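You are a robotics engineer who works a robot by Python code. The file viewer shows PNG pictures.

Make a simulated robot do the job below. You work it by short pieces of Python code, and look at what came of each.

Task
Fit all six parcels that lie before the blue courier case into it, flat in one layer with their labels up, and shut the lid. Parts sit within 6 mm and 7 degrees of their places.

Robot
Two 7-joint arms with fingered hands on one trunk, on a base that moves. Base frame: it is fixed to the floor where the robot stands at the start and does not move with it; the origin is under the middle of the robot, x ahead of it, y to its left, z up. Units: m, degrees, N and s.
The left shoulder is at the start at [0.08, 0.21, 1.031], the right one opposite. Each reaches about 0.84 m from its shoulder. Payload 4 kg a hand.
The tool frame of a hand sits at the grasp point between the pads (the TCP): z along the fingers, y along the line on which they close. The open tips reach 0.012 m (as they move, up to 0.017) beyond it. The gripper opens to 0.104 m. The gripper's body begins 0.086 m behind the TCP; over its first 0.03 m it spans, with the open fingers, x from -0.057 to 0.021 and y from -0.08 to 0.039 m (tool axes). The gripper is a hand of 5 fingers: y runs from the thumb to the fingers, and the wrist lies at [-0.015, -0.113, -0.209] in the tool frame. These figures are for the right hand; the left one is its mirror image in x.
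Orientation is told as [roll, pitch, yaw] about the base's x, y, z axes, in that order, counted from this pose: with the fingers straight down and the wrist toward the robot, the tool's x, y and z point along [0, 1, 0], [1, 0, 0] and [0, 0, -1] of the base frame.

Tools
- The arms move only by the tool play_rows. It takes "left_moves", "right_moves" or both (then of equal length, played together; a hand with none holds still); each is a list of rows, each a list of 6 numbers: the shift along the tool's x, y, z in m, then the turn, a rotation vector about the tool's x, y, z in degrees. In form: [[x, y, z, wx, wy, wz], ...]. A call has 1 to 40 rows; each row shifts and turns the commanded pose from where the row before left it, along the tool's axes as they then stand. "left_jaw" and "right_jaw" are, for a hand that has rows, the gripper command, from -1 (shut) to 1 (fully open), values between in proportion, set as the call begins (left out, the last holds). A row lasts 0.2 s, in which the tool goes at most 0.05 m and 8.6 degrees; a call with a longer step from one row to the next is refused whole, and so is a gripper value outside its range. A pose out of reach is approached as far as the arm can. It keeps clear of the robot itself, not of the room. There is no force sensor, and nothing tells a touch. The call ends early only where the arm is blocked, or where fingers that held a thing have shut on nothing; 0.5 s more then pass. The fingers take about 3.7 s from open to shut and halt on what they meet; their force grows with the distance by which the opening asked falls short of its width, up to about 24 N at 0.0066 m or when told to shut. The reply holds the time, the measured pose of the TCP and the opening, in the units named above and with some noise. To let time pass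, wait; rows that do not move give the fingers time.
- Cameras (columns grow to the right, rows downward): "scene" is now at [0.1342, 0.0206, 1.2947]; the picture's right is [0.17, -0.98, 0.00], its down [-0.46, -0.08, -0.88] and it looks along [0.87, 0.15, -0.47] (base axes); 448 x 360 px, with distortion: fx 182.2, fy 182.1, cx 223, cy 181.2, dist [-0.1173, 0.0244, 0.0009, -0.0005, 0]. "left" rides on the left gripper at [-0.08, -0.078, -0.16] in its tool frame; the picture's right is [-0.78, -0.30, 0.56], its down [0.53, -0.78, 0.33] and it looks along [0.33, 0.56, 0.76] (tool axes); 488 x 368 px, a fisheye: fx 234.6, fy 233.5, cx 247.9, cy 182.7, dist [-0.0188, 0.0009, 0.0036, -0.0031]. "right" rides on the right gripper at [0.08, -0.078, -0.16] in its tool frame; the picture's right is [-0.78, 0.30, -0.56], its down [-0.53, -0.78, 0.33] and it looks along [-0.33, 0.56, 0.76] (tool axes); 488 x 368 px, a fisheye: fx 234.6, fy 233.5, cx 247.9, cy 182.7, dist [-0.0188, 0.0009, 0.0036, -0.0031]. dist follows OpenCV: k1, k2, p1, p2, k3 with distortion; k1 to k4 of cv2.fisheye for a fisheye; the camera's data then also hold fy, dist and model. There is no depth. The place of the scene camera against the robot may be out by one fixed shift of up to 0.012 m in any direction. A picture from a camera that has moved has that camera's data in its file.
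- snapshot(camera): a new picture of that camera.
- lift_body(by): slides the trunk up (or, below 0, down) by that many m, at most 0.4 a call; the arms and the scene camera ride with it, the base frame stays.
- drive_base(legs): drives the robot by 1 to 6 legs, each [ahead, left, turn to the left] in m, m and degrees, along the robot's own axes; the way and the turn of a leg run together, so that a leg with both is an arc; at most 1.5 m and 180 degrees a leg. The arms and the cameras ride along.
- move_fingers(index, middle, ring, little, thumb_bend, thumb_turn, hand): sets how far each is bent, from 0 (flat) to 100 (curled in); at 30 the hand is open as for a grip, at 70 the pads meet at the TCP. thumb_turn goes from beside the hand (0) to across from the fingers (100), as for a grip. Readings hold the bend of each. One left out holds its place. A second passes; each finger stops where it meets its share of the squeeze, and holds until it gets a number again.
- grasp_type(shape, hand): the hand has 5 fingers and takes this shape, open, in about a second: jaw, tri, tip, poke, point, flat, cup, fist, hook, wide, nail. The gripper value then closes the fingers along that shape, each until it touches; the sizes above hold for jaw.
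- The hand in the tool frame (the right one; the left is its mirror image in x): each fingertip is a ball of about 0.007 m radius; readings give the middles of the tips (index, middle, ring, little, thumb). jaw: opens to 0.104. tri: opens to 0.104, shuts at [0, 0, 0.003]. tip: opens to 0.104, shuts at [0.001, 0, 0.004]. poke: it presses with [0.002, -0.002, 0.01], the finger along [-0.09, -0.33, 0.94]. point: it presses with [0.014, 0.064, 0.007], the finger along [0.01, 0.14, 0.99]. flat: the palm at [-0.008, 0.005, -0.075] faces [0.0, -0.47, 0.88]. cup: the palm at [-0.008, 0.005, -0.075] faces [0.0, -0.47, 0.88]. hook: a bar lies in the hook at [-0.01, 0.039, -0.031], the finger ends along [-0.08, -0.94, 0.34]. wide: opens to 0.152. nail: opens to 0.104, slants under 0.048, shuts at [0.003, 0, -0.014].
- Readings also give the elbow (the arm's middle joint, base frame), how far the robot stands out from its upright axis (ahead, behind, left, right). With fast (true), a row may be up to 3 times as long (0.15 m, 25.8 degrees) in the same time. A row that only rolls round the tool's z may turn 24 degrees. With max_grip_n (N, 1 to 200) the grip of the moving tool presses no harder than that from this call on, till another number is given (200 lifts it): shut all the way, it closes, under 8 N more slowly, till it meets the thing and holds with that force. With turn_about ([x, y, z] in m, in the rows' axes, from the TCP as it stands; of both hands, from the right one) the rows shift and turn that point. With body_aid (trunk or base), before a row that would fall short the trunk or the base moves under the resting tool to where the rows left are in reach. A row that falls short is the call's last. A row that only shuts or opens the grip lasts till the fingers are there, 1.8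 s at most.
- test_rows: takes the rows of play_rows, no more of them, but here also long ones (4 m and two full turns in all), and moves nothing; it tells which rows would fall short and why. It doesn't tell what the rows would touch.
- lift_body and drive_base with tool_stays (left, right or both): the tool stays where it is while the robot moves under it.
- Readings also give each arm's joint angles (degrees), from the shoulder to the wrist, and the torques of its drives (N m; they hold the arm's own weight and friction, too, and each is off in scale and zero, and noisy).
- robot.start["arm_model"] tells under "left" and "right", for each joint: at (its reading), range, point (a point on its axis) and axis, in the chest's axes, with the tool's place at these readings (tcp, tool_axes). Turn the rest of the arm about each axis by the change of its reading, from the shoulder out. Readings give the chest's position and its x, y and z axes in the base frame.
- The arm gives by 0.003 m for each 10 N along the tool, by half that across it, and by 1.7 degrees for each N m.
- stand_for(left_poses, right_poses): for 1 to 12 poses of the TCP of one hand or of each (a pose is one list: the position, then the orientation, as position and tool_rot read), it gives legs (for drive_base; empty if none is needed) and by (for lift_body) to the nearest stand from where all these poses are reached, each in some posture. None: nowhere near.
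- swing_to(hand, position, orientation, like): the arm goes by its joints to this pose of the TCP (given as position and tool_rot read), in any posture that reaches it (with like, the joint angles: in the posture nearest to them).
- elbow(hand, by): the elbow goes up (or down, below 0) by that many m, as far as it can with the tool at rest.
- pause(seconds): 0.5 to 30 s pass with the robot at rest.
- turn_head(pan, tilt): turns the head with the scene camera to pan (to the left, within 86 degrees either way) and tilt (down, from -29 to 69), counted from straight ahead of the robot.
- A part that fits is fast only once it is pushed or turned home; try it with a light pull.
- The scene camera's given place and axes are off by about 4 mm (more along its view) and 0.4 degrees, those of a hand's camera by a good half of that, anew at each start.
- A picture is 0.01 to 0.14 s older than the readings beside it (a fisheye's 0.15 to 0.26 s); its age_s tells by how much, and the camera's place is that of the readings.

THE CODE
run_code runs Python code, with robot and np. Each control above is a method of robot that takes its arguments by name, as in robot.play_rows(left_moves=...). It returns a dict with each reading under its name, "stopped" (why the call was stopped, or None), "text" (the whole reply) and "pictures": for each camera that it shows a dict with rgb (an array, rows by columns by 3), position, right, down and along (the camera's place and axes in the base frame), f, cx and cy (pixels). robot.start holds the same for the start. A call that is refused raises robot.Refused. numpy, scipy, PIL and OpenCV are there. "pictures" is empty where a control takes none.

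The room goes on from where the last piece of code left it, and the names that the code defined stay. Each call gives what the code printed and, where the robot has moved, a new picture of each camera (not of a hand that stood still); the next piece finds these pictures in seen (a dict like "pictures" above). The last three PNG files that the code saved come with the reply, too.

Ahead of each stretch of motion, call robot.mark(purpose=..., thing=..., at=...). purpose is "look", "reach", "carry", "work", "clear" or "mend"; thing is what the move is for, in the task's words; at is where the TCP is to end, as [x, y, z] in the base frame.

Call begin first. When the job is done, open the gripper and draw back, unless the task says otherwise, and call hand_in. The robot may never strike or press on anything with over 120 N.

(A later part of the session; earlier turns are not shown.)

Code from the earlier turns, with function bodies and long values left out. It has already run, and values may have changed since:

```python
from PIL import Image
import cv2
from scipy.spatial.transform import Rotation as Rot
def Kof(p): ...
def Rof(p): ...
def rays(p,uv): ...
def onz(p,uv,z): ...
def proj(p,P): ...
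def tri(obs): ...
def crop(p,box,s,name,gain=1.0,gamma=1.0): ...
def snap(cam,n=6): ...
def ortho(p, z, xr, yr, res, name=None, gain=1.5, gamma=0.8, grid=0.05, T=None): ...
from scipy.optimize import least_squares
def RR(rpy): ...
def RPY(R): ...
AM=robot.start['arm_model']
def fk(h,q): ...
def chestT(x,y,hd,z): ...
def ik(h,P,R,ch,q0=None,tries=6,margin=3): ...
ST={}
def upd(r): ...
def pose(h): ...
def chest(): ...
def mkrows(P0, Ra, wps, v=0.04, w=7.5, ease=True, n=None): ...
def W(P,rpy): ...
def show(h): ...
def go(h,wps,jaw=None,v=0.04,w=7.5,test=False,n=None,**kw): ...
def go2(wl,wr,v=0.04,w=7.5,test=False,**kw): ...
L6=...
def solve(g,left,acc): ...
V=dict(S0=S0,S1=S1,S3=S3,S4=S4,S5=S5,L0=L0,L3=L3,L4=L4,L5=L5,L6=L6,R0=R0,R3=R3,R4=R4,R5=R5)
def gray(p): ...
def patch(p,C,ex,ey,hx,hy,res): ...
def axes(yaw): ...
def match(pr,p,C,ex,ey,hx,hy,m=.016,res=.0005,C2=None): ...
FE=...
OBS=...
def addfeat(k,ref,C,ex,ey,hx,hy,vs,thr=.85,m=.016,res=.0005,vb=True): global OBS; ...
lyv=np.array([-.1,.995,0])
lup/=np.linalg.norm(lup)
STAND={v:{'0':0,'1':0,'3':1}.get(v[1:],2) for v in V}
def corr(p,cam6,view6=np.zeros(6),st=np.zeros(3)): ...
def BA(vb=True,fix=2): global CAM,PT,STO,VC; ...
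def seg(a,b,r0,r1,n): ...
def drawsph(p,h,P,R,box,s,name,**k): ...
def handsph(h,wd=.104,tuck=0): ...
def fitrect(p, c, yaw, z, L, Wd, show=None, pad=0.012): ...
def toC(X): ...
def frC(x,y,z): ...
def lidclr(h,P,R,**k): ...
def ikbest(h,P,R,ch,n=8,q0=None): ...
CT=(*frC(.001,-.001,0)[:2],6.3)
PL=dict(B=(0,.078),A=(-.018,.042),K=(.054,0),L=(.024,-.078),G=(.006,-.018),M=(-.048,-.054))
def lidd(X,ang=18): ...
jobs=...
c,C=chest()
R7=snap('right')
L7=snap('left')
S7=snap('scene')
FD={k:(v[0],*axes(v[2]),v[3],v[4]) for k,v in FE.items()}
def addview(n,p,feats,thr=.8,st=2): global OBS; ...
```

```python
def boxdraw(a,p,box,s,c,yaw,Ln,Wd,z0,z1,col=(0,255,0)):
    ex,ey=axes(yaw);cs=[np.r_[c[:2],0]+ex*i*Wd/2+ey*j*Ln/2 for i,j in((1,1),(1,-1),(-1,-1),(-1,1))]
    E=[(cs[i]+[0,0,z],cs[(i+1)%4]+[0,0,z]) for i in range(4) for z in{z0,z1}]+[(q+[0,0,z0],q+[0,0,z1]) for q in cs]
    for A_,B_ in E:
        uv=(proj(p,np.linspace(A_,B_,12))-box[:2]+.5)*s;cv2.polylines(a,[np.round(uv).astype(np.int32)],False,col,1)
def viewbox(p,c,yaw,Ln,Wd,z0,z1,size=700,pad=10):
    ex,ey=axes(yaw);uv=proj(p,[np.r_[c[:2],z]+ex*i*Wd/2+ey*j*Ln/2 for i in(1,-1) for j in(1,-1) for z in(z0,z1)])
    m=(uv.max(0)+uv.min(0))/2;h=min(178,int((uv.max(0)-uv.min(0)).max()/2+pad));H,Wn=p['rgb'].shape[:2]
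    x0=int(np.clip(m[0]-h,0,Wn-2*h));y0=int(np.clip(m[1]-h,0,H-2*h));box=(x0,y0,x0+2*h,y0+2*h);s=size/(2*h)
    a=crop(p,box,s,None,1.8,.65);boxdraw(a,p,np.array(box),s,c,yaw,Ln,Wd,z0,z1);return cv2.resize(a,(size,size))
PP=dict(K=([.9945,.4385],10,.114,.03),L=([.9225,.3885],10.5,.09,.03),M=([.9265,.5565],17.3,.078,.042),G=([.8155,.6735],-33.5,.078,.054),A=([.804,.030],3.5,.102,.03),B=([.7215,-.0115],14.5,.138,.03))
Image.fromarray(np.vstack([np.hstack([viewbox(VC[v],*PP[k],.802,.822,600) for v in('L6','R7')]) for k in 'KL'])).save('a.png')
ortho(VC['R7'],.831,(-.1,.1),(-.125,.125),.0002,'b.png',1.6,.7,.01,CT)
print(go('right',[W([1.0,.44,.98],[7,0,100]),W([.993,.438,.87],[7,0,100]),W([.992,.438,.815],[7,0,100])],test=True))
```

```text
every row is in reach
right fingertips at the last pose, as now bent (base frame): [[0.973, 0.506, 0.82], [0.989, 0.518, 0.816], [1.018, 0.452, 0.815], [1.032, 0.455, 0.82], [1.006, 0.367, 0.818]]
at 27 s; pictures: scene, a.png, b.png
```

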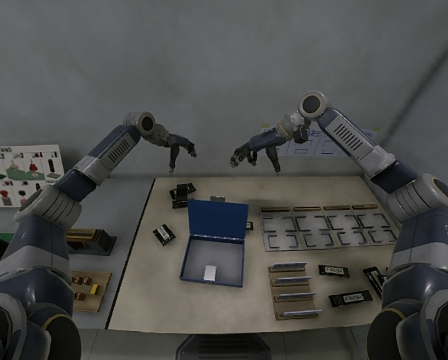

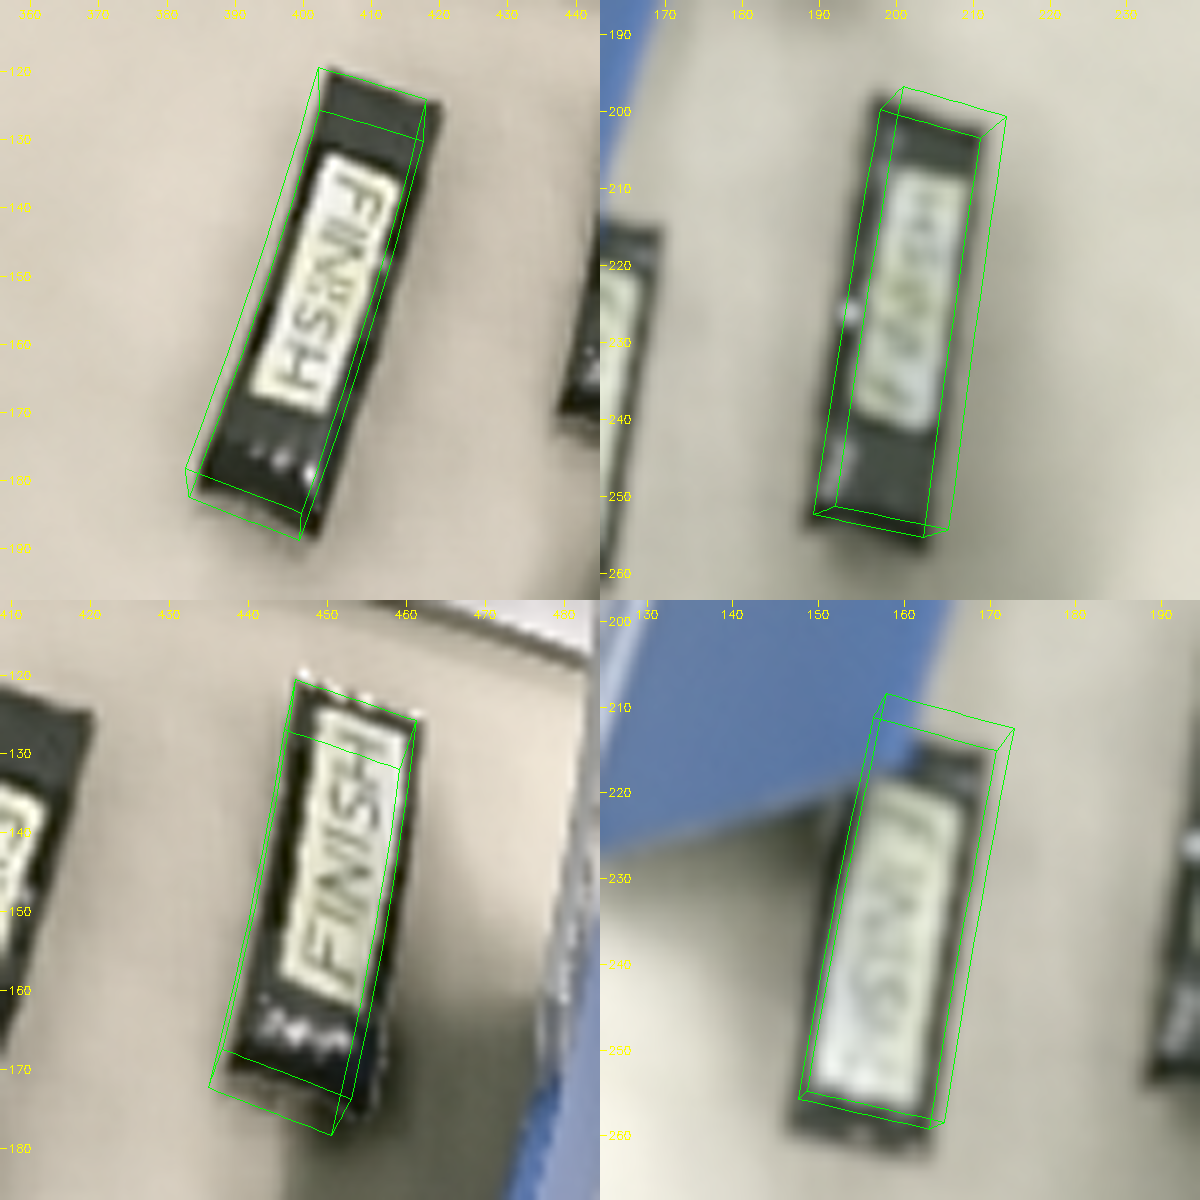

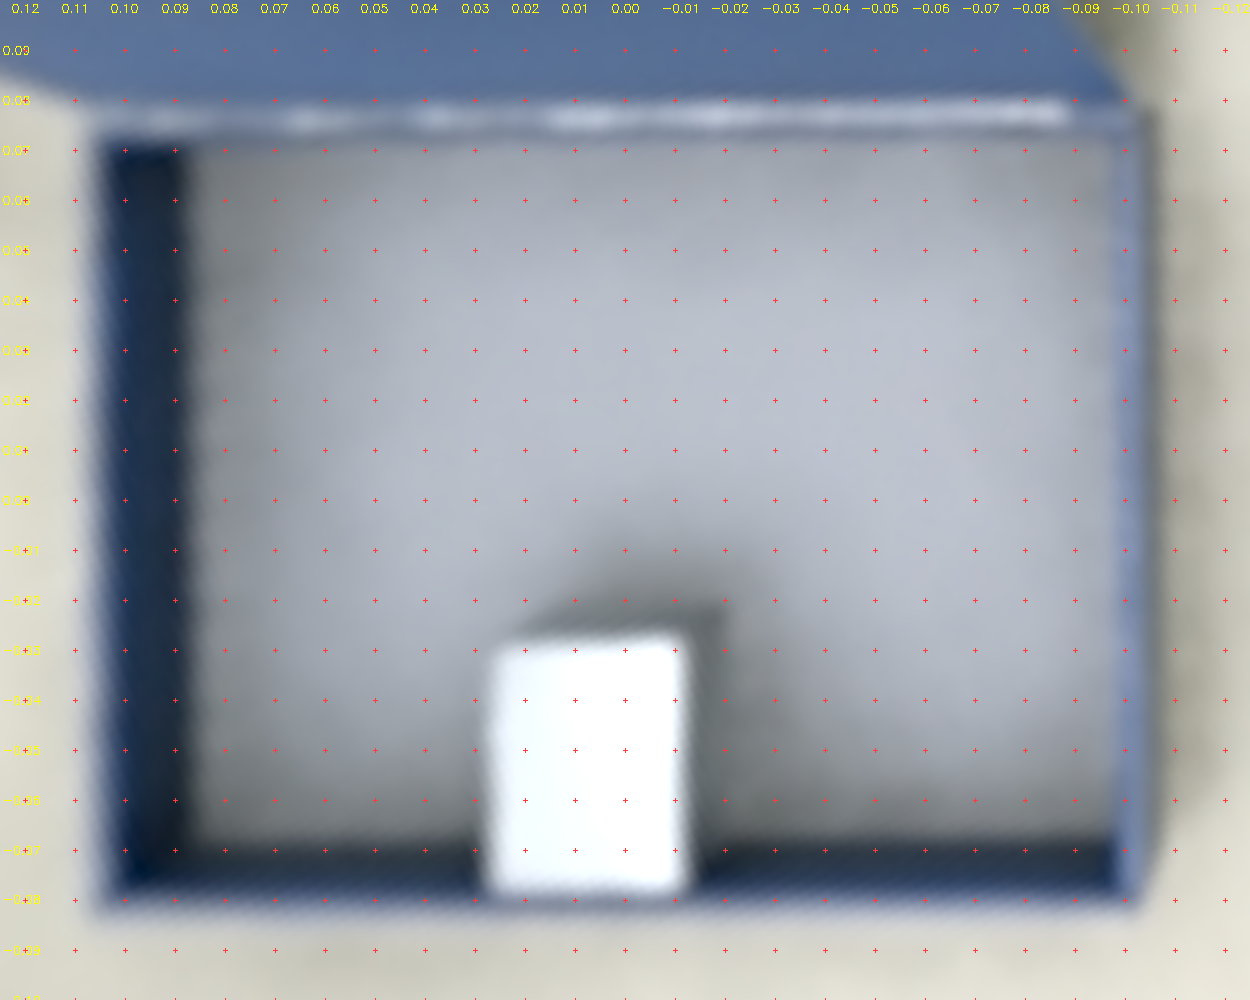

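```python
CT=(*frC(-.003,.001,0)[:2],6.5);print(CT)
PP['K']=([.9905,.436],10,.114,.03);PP['L']=([.921,.383],10.5,.09,.03)
def pathclr(h,wps,**k):
    P,R=pose(h);o=[]
    for r in mkrows(P,R,wps,.015,3):
        P=P+R@np.array(r[:3]);R=R@Rot.from_rotvec(r[3:],degrees=True).as_matrix();o.append(lidclr(h,P,R,**k))
    return min(o)
wr=[W([1.0,.43,.97],[6,0,100]),W([.992,.435,.86],[6,0,100])]
c=pathclr('right',wr,wd=.14,tuck=2);print(c)
if c[0]>12:
    go('right',wr,max_grip_n=10);print(ST['right_fingertips'])
    R8=snap('right');L8=snap('left')
    crop(R8,(0,0,488,368),3,'a.png',1.4,.8);crop(L8,(280,0,488,250),5,'b.png',1.5,.7)
```

```text
(np.float64(0.7575120780890896), np.float64(0.45428053137781793), 6.5)
(47, [0.084, -0.085, -0.169])
right stopped: None [0.9929, 0.4343, 0.8609] [5.7, -0.3, 99.8] w 0.128 q [11.7, 67.4, -73.6, 34.5, 101.8, -71.6, -72.5] bend [19.0, 17.0, 85.0, 78.0, 20.0, 97.0] tq [0.27, 23.28, 2.47, 3.72, 0.95, 0.2, -0.05]
[[0.008, 0.0728, -0.0046], [-0.011, 0.0813, -0.0016], [-0.0242, -0.0206, -0.0313], [-0.0364, -0.012, -0.0204], [-0.0012, -0.0694, -0.0018]]
at 29 s; pictures: scene, right, a.png, b.png
```

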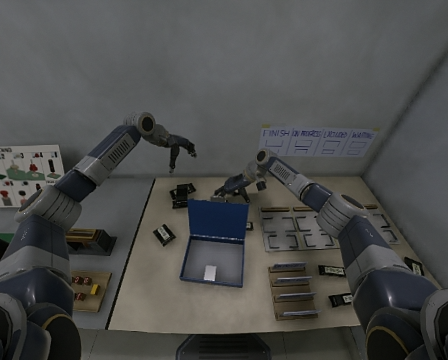

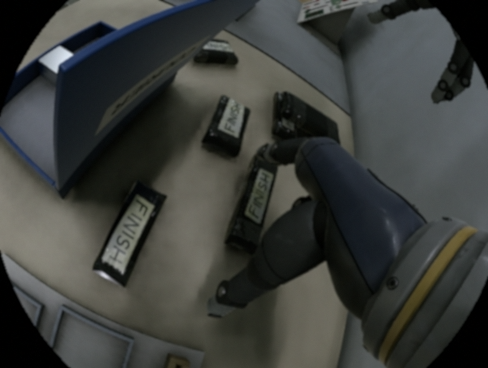

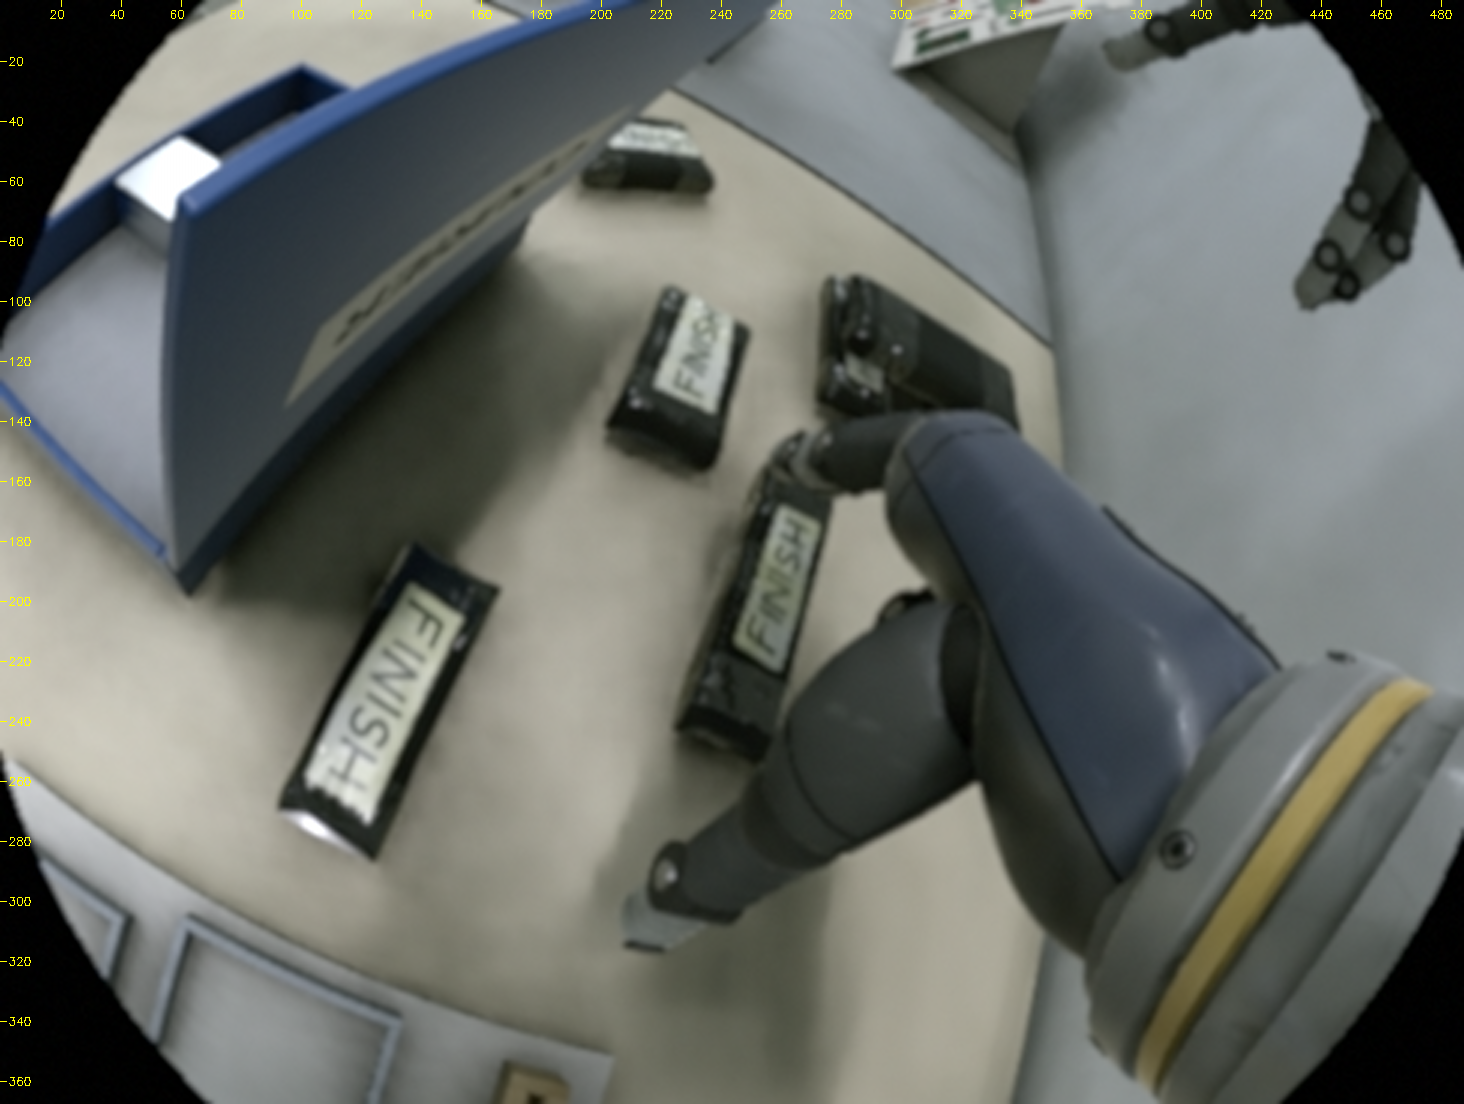

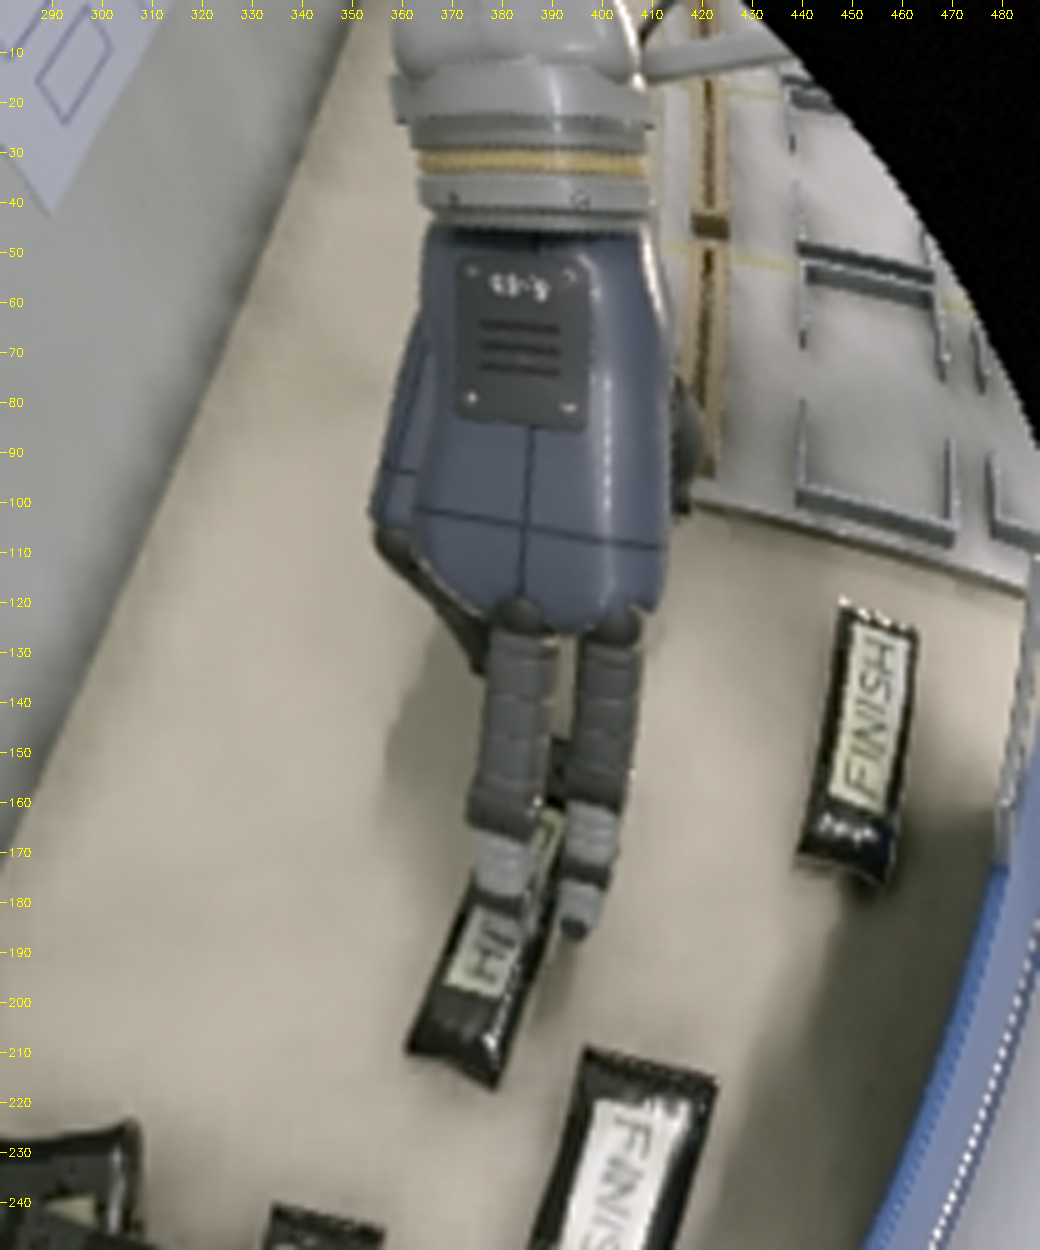

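```python
addview('R8',R8,'L M G');addview('L8',L8,'L M G tabBL')
S8=snap('scene')
a=[ortho(VC[v],.822,(.85,1.1),(.3,.65),.0005,None,1.7,.65,.025) for v in ('L7','R7','L8','R8')]
Image.fromarray(np.vstack([np.hstack(a[:2]),np.hstack(a[2:])])).save('a.png')
print(ST['clock'],ST['chest position'],ST['robot x, y, heading'])
```

```text
R8 L 0.93 [0.8 0.1 0. ]
R8 M 0.83 [0.9 1.1 0. ]
R8 G 0.79 [3.2 4.9 0. ]
L8 L 0.97 [-0.6 -1.   0. ]
L8 M 0.98 [-0.7 -1.2  0. ]
L8 G 0.97 [-0.8 -1.3  0. ]
L8 tabBL 0.98 [-2.  -2.3  0. ]
28.9 [0.4126, 0.3409, 1.2299] [0.4117, 0.3423, 13.1]
at 29 s; pictures: a.png
```

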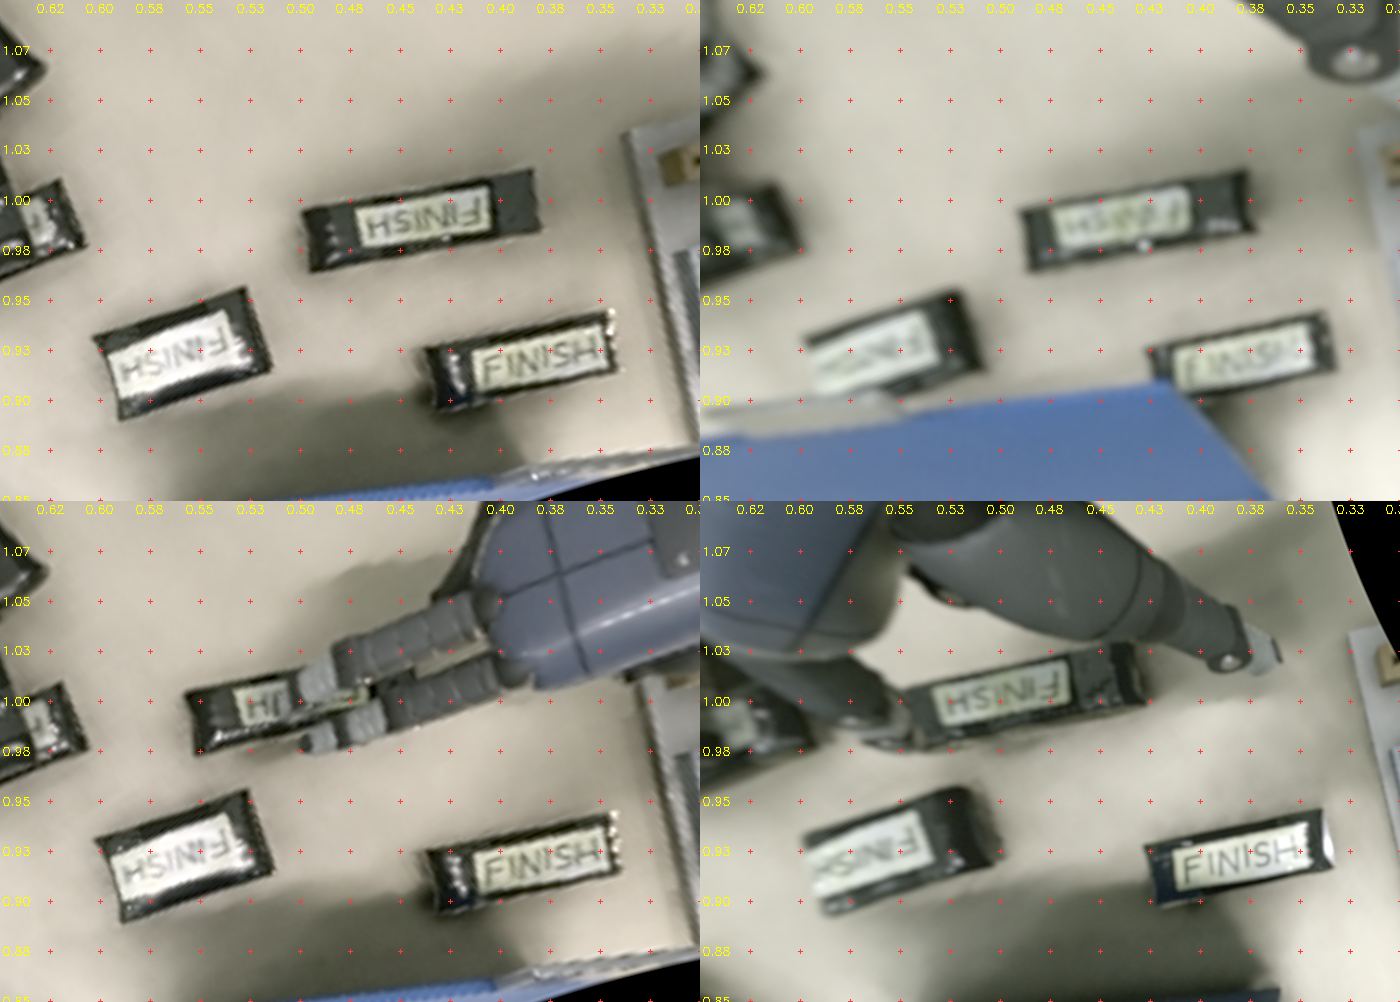

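```python
ex,ey=axes(10)
uv,s,X=match(VC['R7'],VC['R8'],PT['K'],ex,ey,.012,.035,m=.01,C2=PT['K']+[.011,.06,0]);print(s,X-PT['K'])
PP['K']=([1.0015,.4955],10,.114,.03)
Image.fromarray(np.hstack([viewbox(VC[v],*PP['K'],.802,.822,700) for v in('L8','R8')])).save('a.png')
Image.fromarray(np.hstack([viewbox(VC['R8'],*PP[k],.802,.821,700) for k in'LM'])).save('b.png')
wr=[W([1.0,.4935,.848],[4,0,100]),W([1.0005,.4945,.815],[4,0,100])]
print(pathclr('right',wr,wd=.14,tuck=2));print(go('right',wr,test=True))
```

```text
0.84232414 [0.0126 0.0596 0.    ]
(22, [0.084, -0.085, -0.169])
every row is in reach
right fingertips at the last pose, as now bent (base frame): [[0.979, 0.565, 0.819], [0.997, 0.575, 0.815], [1.028, 0.476, 0.845], [1.039, 0.487, 0.832], [1.013, 0.425, 0.817]]
at 29 s; pictures: scene, a.png, b.png
```

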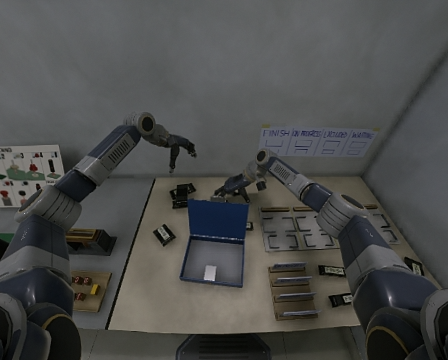

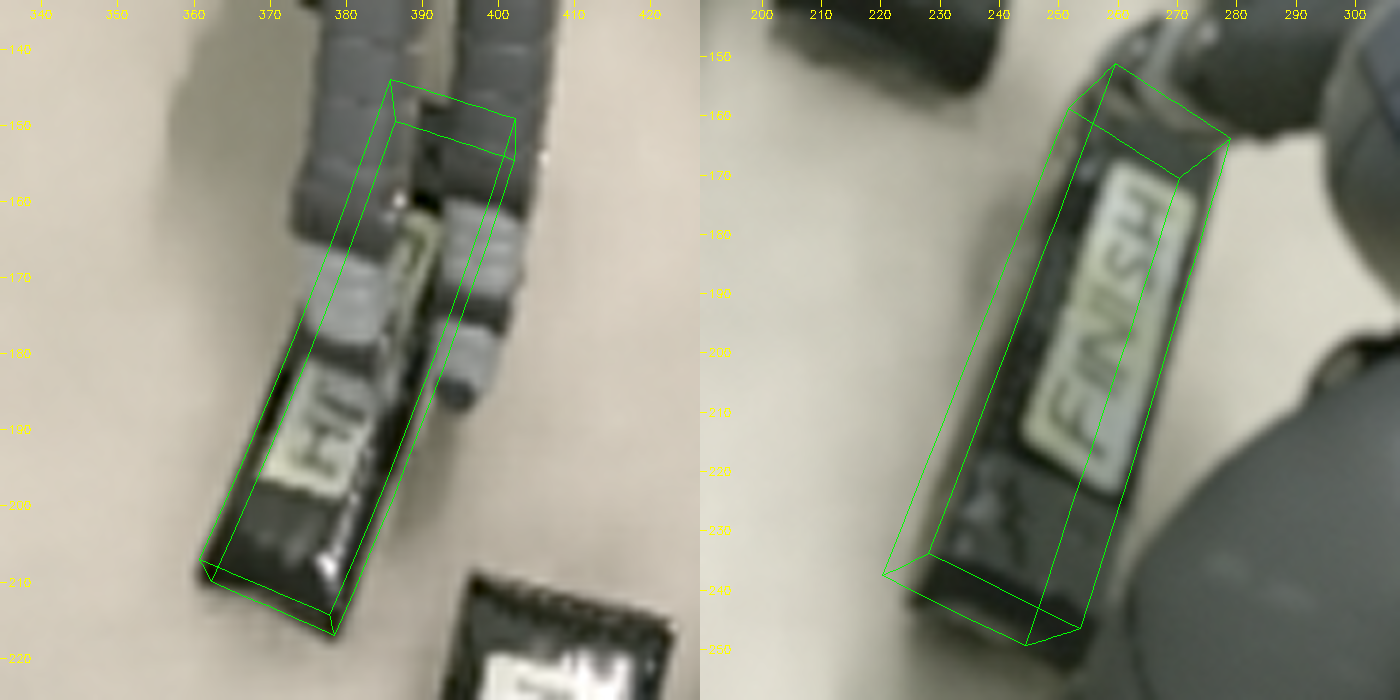

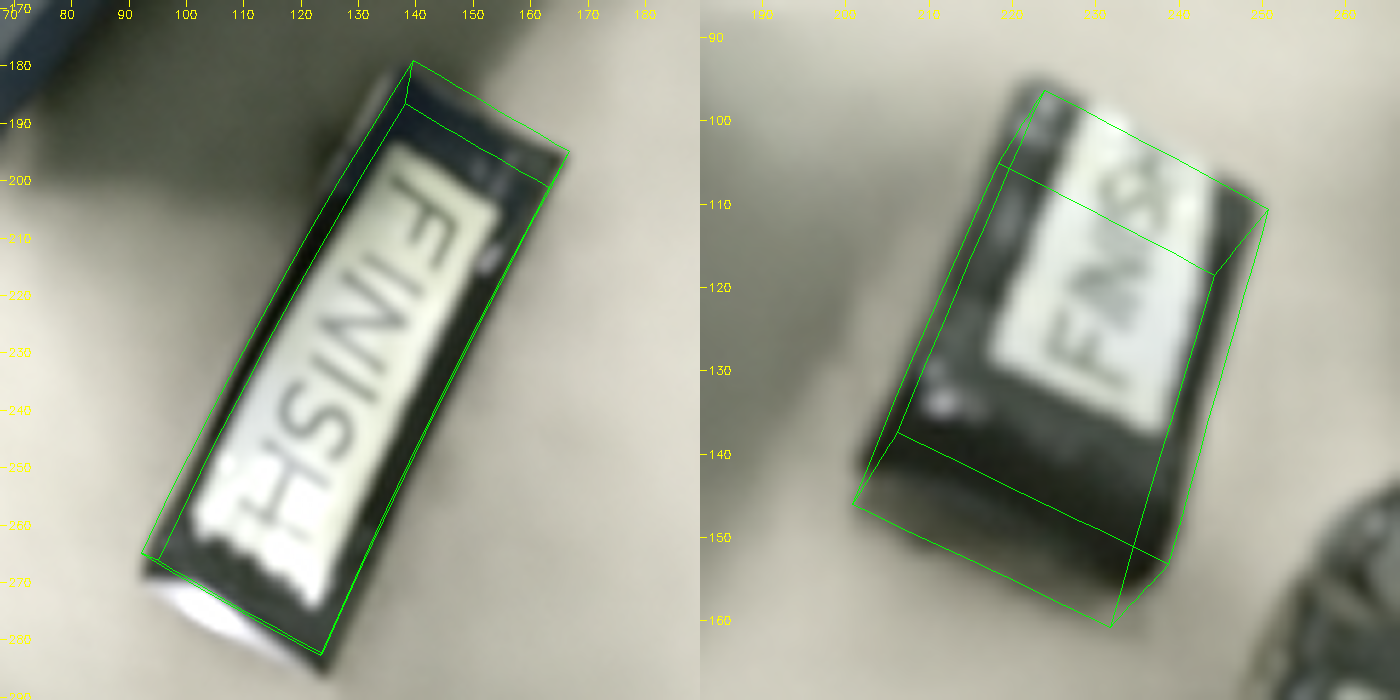

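```python
PP['K']=([1.0035,.4945],10,.114,.03)
robot.mark(purpose="reach",thing="114 mm parcel behind the lid",at=[1.0025,.4935,.815])
go('right',[W([1.0025,.4925,.85],[4,0,100]),W([1.0025,.4935,.815],[4,0,100])],v=.014,max_grip_n=10)
def tips(h):
    P,R=pose(h);return np.array(ST[h+'_fingertips'])@R.T+P
print(tips('right'),ST['chest position'])
R9=corr(snap('right'),CAM['R']);L9=corr(snap('left'),CAM['L'])
Image.fromarray(np.hstack([viewbox(p,*PP['K'],.802,.822,700,30) for p in(L9,R9)])).save('a.png')
```

```text
right stopped: None [1.0021, 0.4943, 0.8136] [4.0, 0.2, 100.0] w 0.1319 q [-9.4, 69.2, -69.0, 3.8, 107.2, -67.8, -86.9] bend [17.0, 17.0, 93.0, 82.0, 20.0, 97.0] tq [0.59, 25.4, -0.12, 3.31, 0.86, -0.04, -0.11]
[[0.9797 0.5685 0.8213]
 [0.9983 0.5771 0.8143]
 [1.032  0.4781 0.8608]
 [1.0404 0.4823 0.84  ]
 [1.0155 0.4262 0.8156]] [0.4121, 0.3425, 1.2303]
at 31 s; pictures: scene, right, a.png
```

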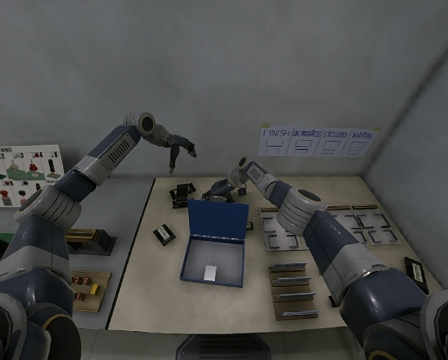

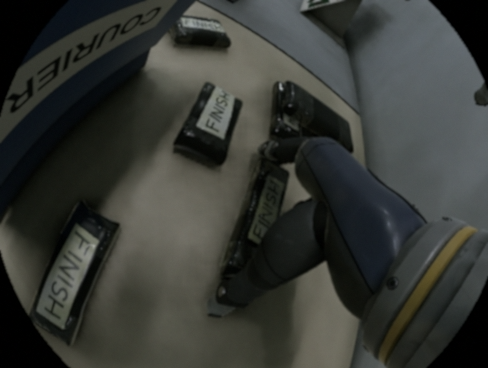

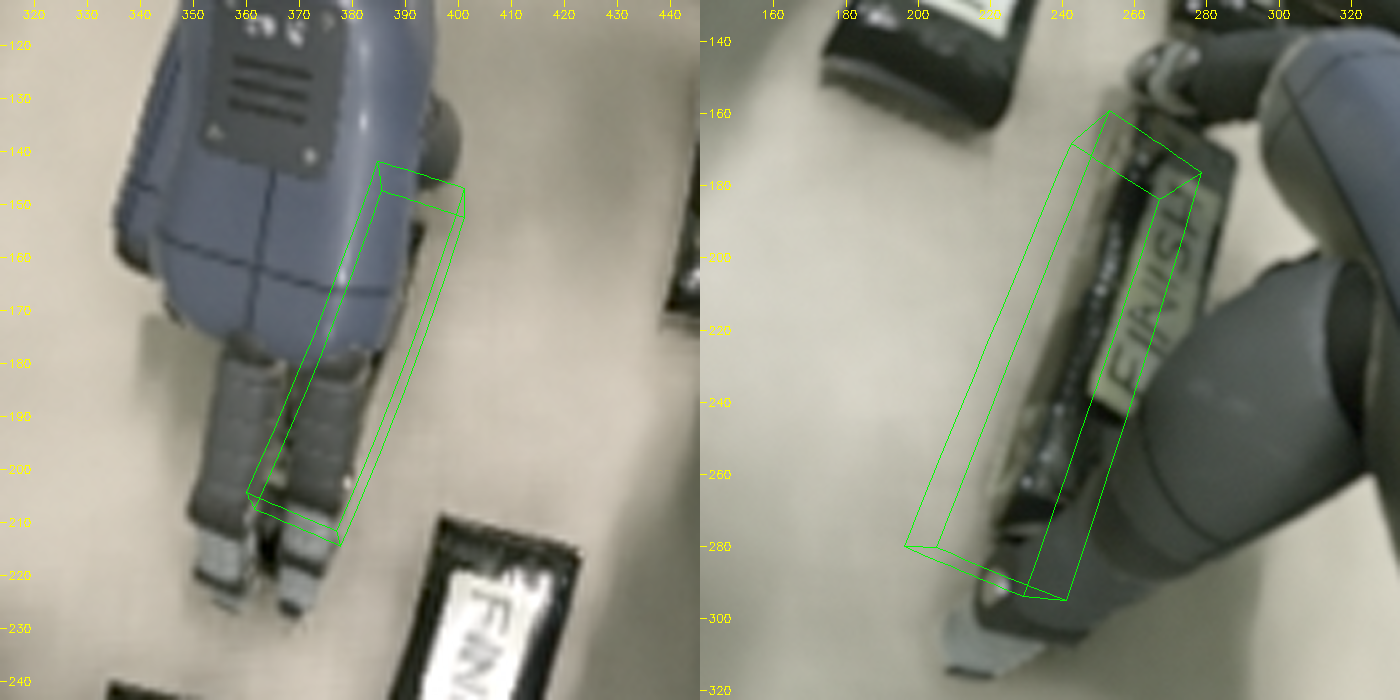

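```python
a=[ortho(p,.822,(.9,1.1),(.33,.65),.0004,None,1.9,.6,.025) for p in (VC['R8'],R9,VC['L8'],L9)]
Image.fromarray(np.vstack([np.hstack(a[:2]),np.hstack(a[2:])])).save('a.png')
b=(150,100,350,340);a=crop(R9,b,5,None,2.0,.6)
for t in tips('right')[[0,1,4]]:
    q=(proj(R9,t)[0]-b[:2]+.5)*5;cv2.circle(a,(int(q[0]),int(q[1])),int(.007/np.linalg.norm(t-R9['position'])*234*5),(0,255,0),1)
Image.fromarray(a).save('b.png')
```

```text
at 31 s; pictures: a.png, b.png
```

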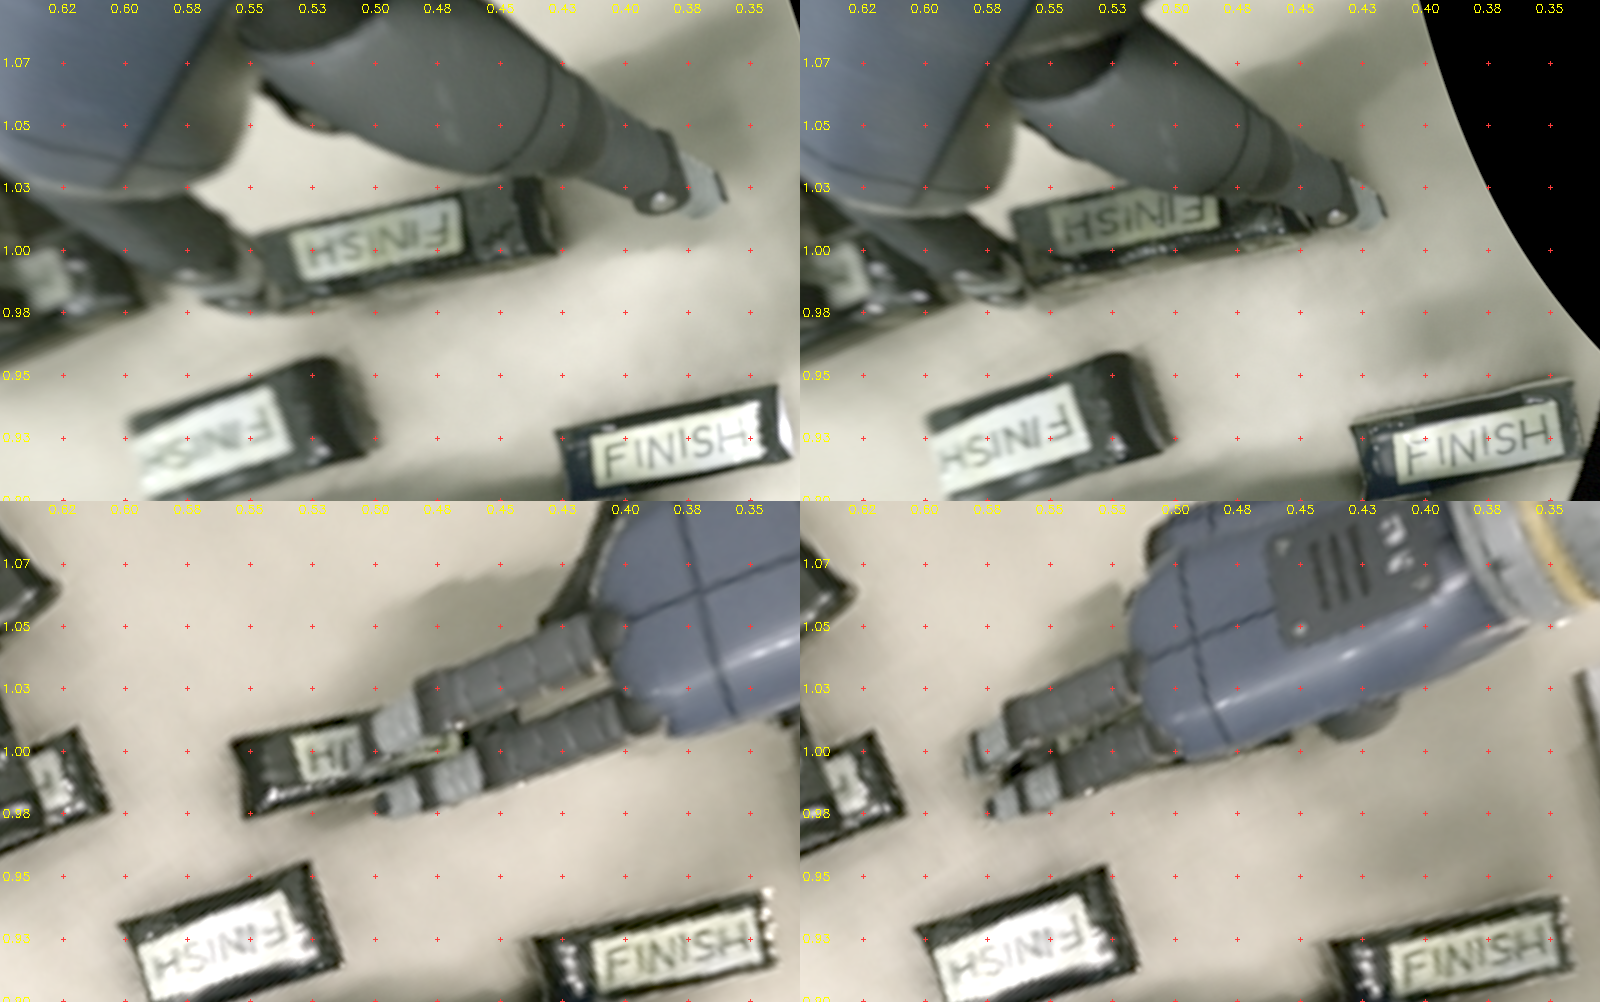

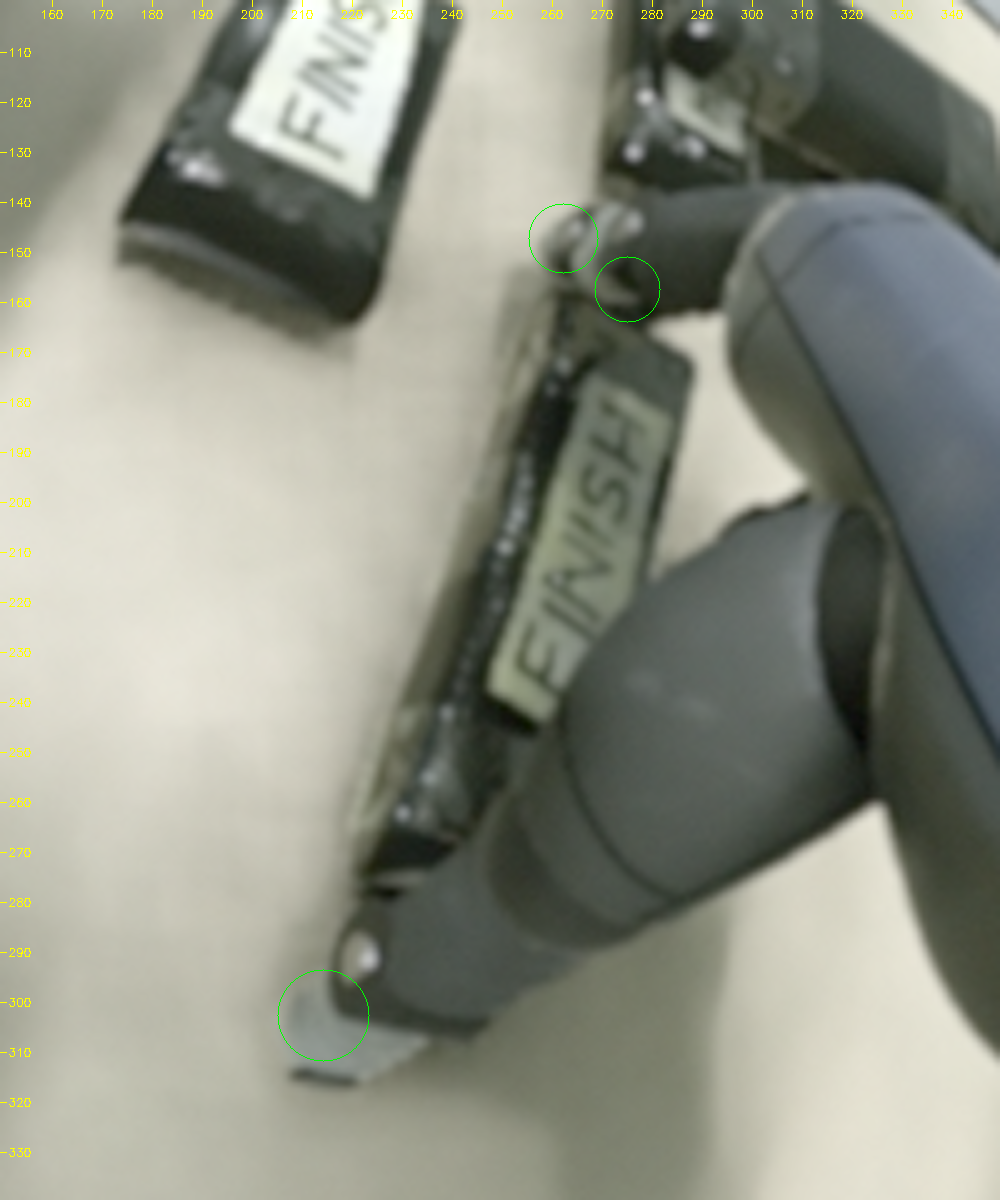

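```python
ex,ey=axes(10);P,R=pose('right');T=P+ex*.013+ey*.009;T[2]=.815
wr=[W(T,[-1,0,100])]
print(T,pathclr('right',wr,wd=.14,tuck=2));t=go('right',wr,test=True);print(t)
if t.startswith('every'):
    go('right',wr,v=.005,w=2)
    print(tips('right'))
    R9=corr(snap('right'),CAM['R']);L9=corr(snap('left'),CAM['L'])
    PP['K']=([1.0145,.511],10,.114,.03)
    Image.fromarray(np.hstack([viewbox(p,*PP['K'],.802,.822,700,30) for p in(L9,R9)])).save('a.png')
    ortho(R9,.822,(.9,1.1),(.33,.65),.0003,'b.png',1.9,.6,.025)
```

```text
[1.0133 0.5054 0.815 ] (21, [0.084, -0.085, -0.169])
every row is in reach
right fingertips at the last pose, as now bent (base frame): [[0.99, 0.578, 0.823], [1.009, 0.586, 0.818], [1.038, 0.487, 0.865], [1.049, 0.491, 0.845], [1.026, 0.436, 0.818]]
right stopped: None [1.0142, 0.5047, 0.8141] [-0.6, 0.3, 100.0] w 0.1307 q [-9.8, 69.2, -68.8, 4.8, 106.4, -63.7, -88.2] bend [17.0, 17.0, 97.0, 84.0, 20.0, 97.0] tq [0.76, 24.85, 0.21, 3.21, 0.88, 0.0, -0.11]
[[0.993  0.5777 0.8201]
 [1.0102 0.5875 0.8155]
 [1.0401 0.494  0.8713]
 [1.049  0.4919 0.8477]
 [1.0274 0.4366 0.8163]]
at 33 s; pictures: scene, right, a.png, b.png
```

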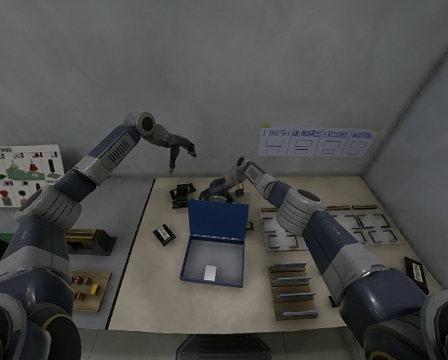

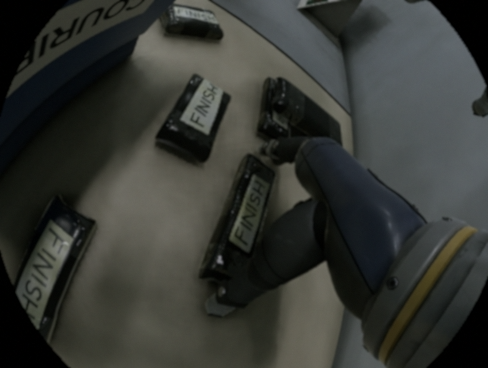

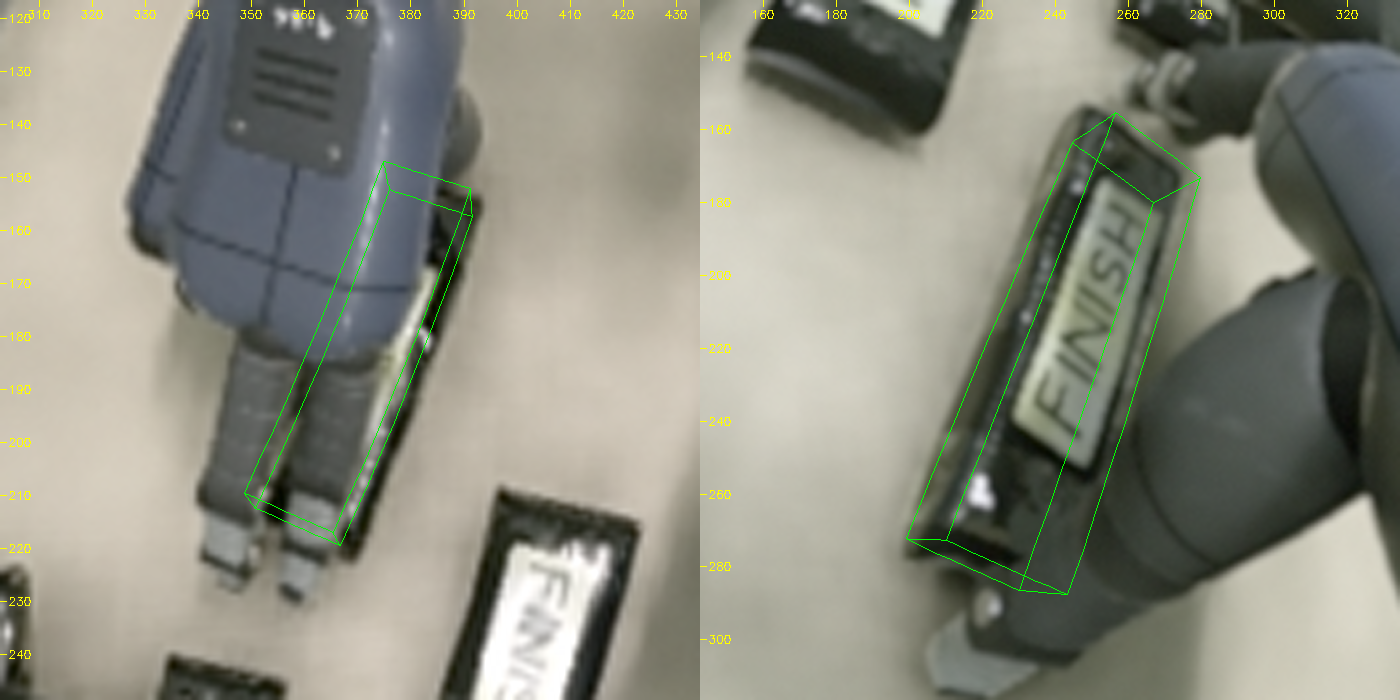

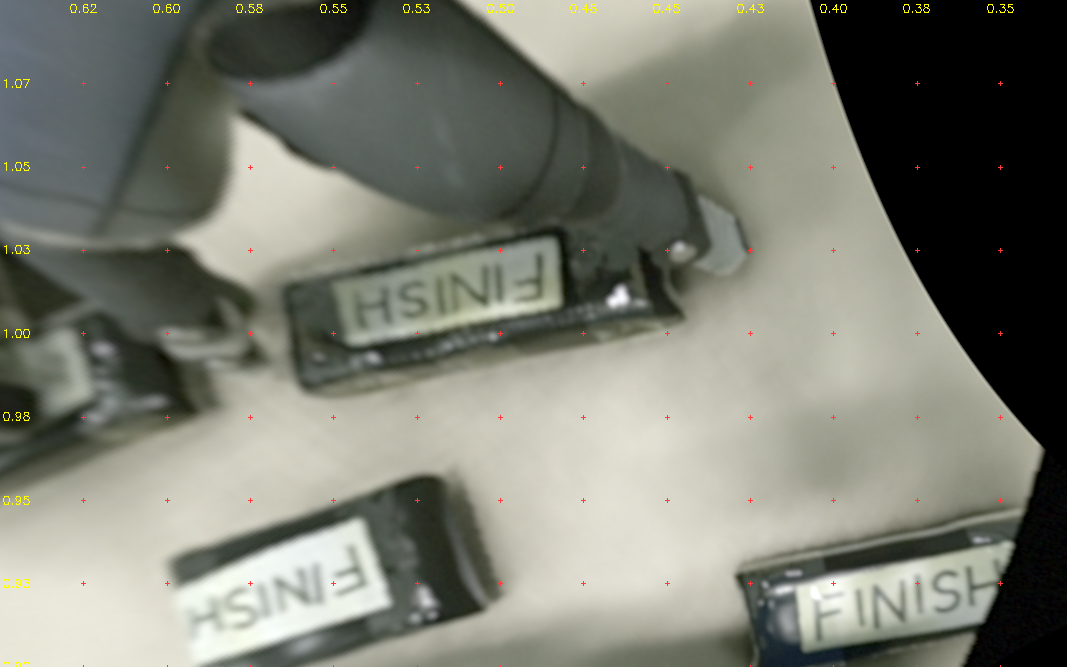

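```python
P,R=pose('right');go('right',[W(P-ex*.002+ey*.001,[-.6,.3,100.3])],max_grip_n=9)
r=upd(robot.move_fingers(hand='right',index=31,middle=31,thumb_bend=36));show('right');print(ST['right_fingertips'])
R10=corr(snap('right'),CAM['R']);L10=corr(snap('left'),CAM['L'])
PP['K']=([1.0115,.5105],10.5,.114,.03)
Image.fromarray(np.hstack([viewbox(p,*PP['K'],.802,.822,700,30) for p in(L10,R10)])).save('a.png')
```

```text
right stopped: None [1.0115, 0.5034, 0.8149] [-1.0, 0.3, 100.6] w 0.1312 q [-8.2, 68.6, -69.5, 8.3, 105.6, -63.1, -86.9] bend [18.0, 17.0, 98.0, 85.0, 20.0, 97.0] tq [0.0, 25.49, 0.64, 3.26, 1.03, -0.06, -0.11]
right stopped: None [1.0106, 0.5032, 0.8152] [-1.0, 0.2, 100.6] w 0.1131 q [-7.0, 68.2, -69.9, 10.6, 105.1, -62.8, -85.7] bend [23.0, 22.0, 100.0, 86.0, 35.0, 97.0] tq [-0.27, 24.62, 0.53, 2.98, 0.84, 0.02, -0.15]
[[0.0067, 0.0698, -0.0019], [-0.0109, 0.0724, 0.003], [-0.0251, -0.0105, -0.0626], [-0.0302, -0.0207, -0.0381], [-0.0007, -0.0574, 0.0019]]
at 36 s; pictures: scene, right, a.png
```

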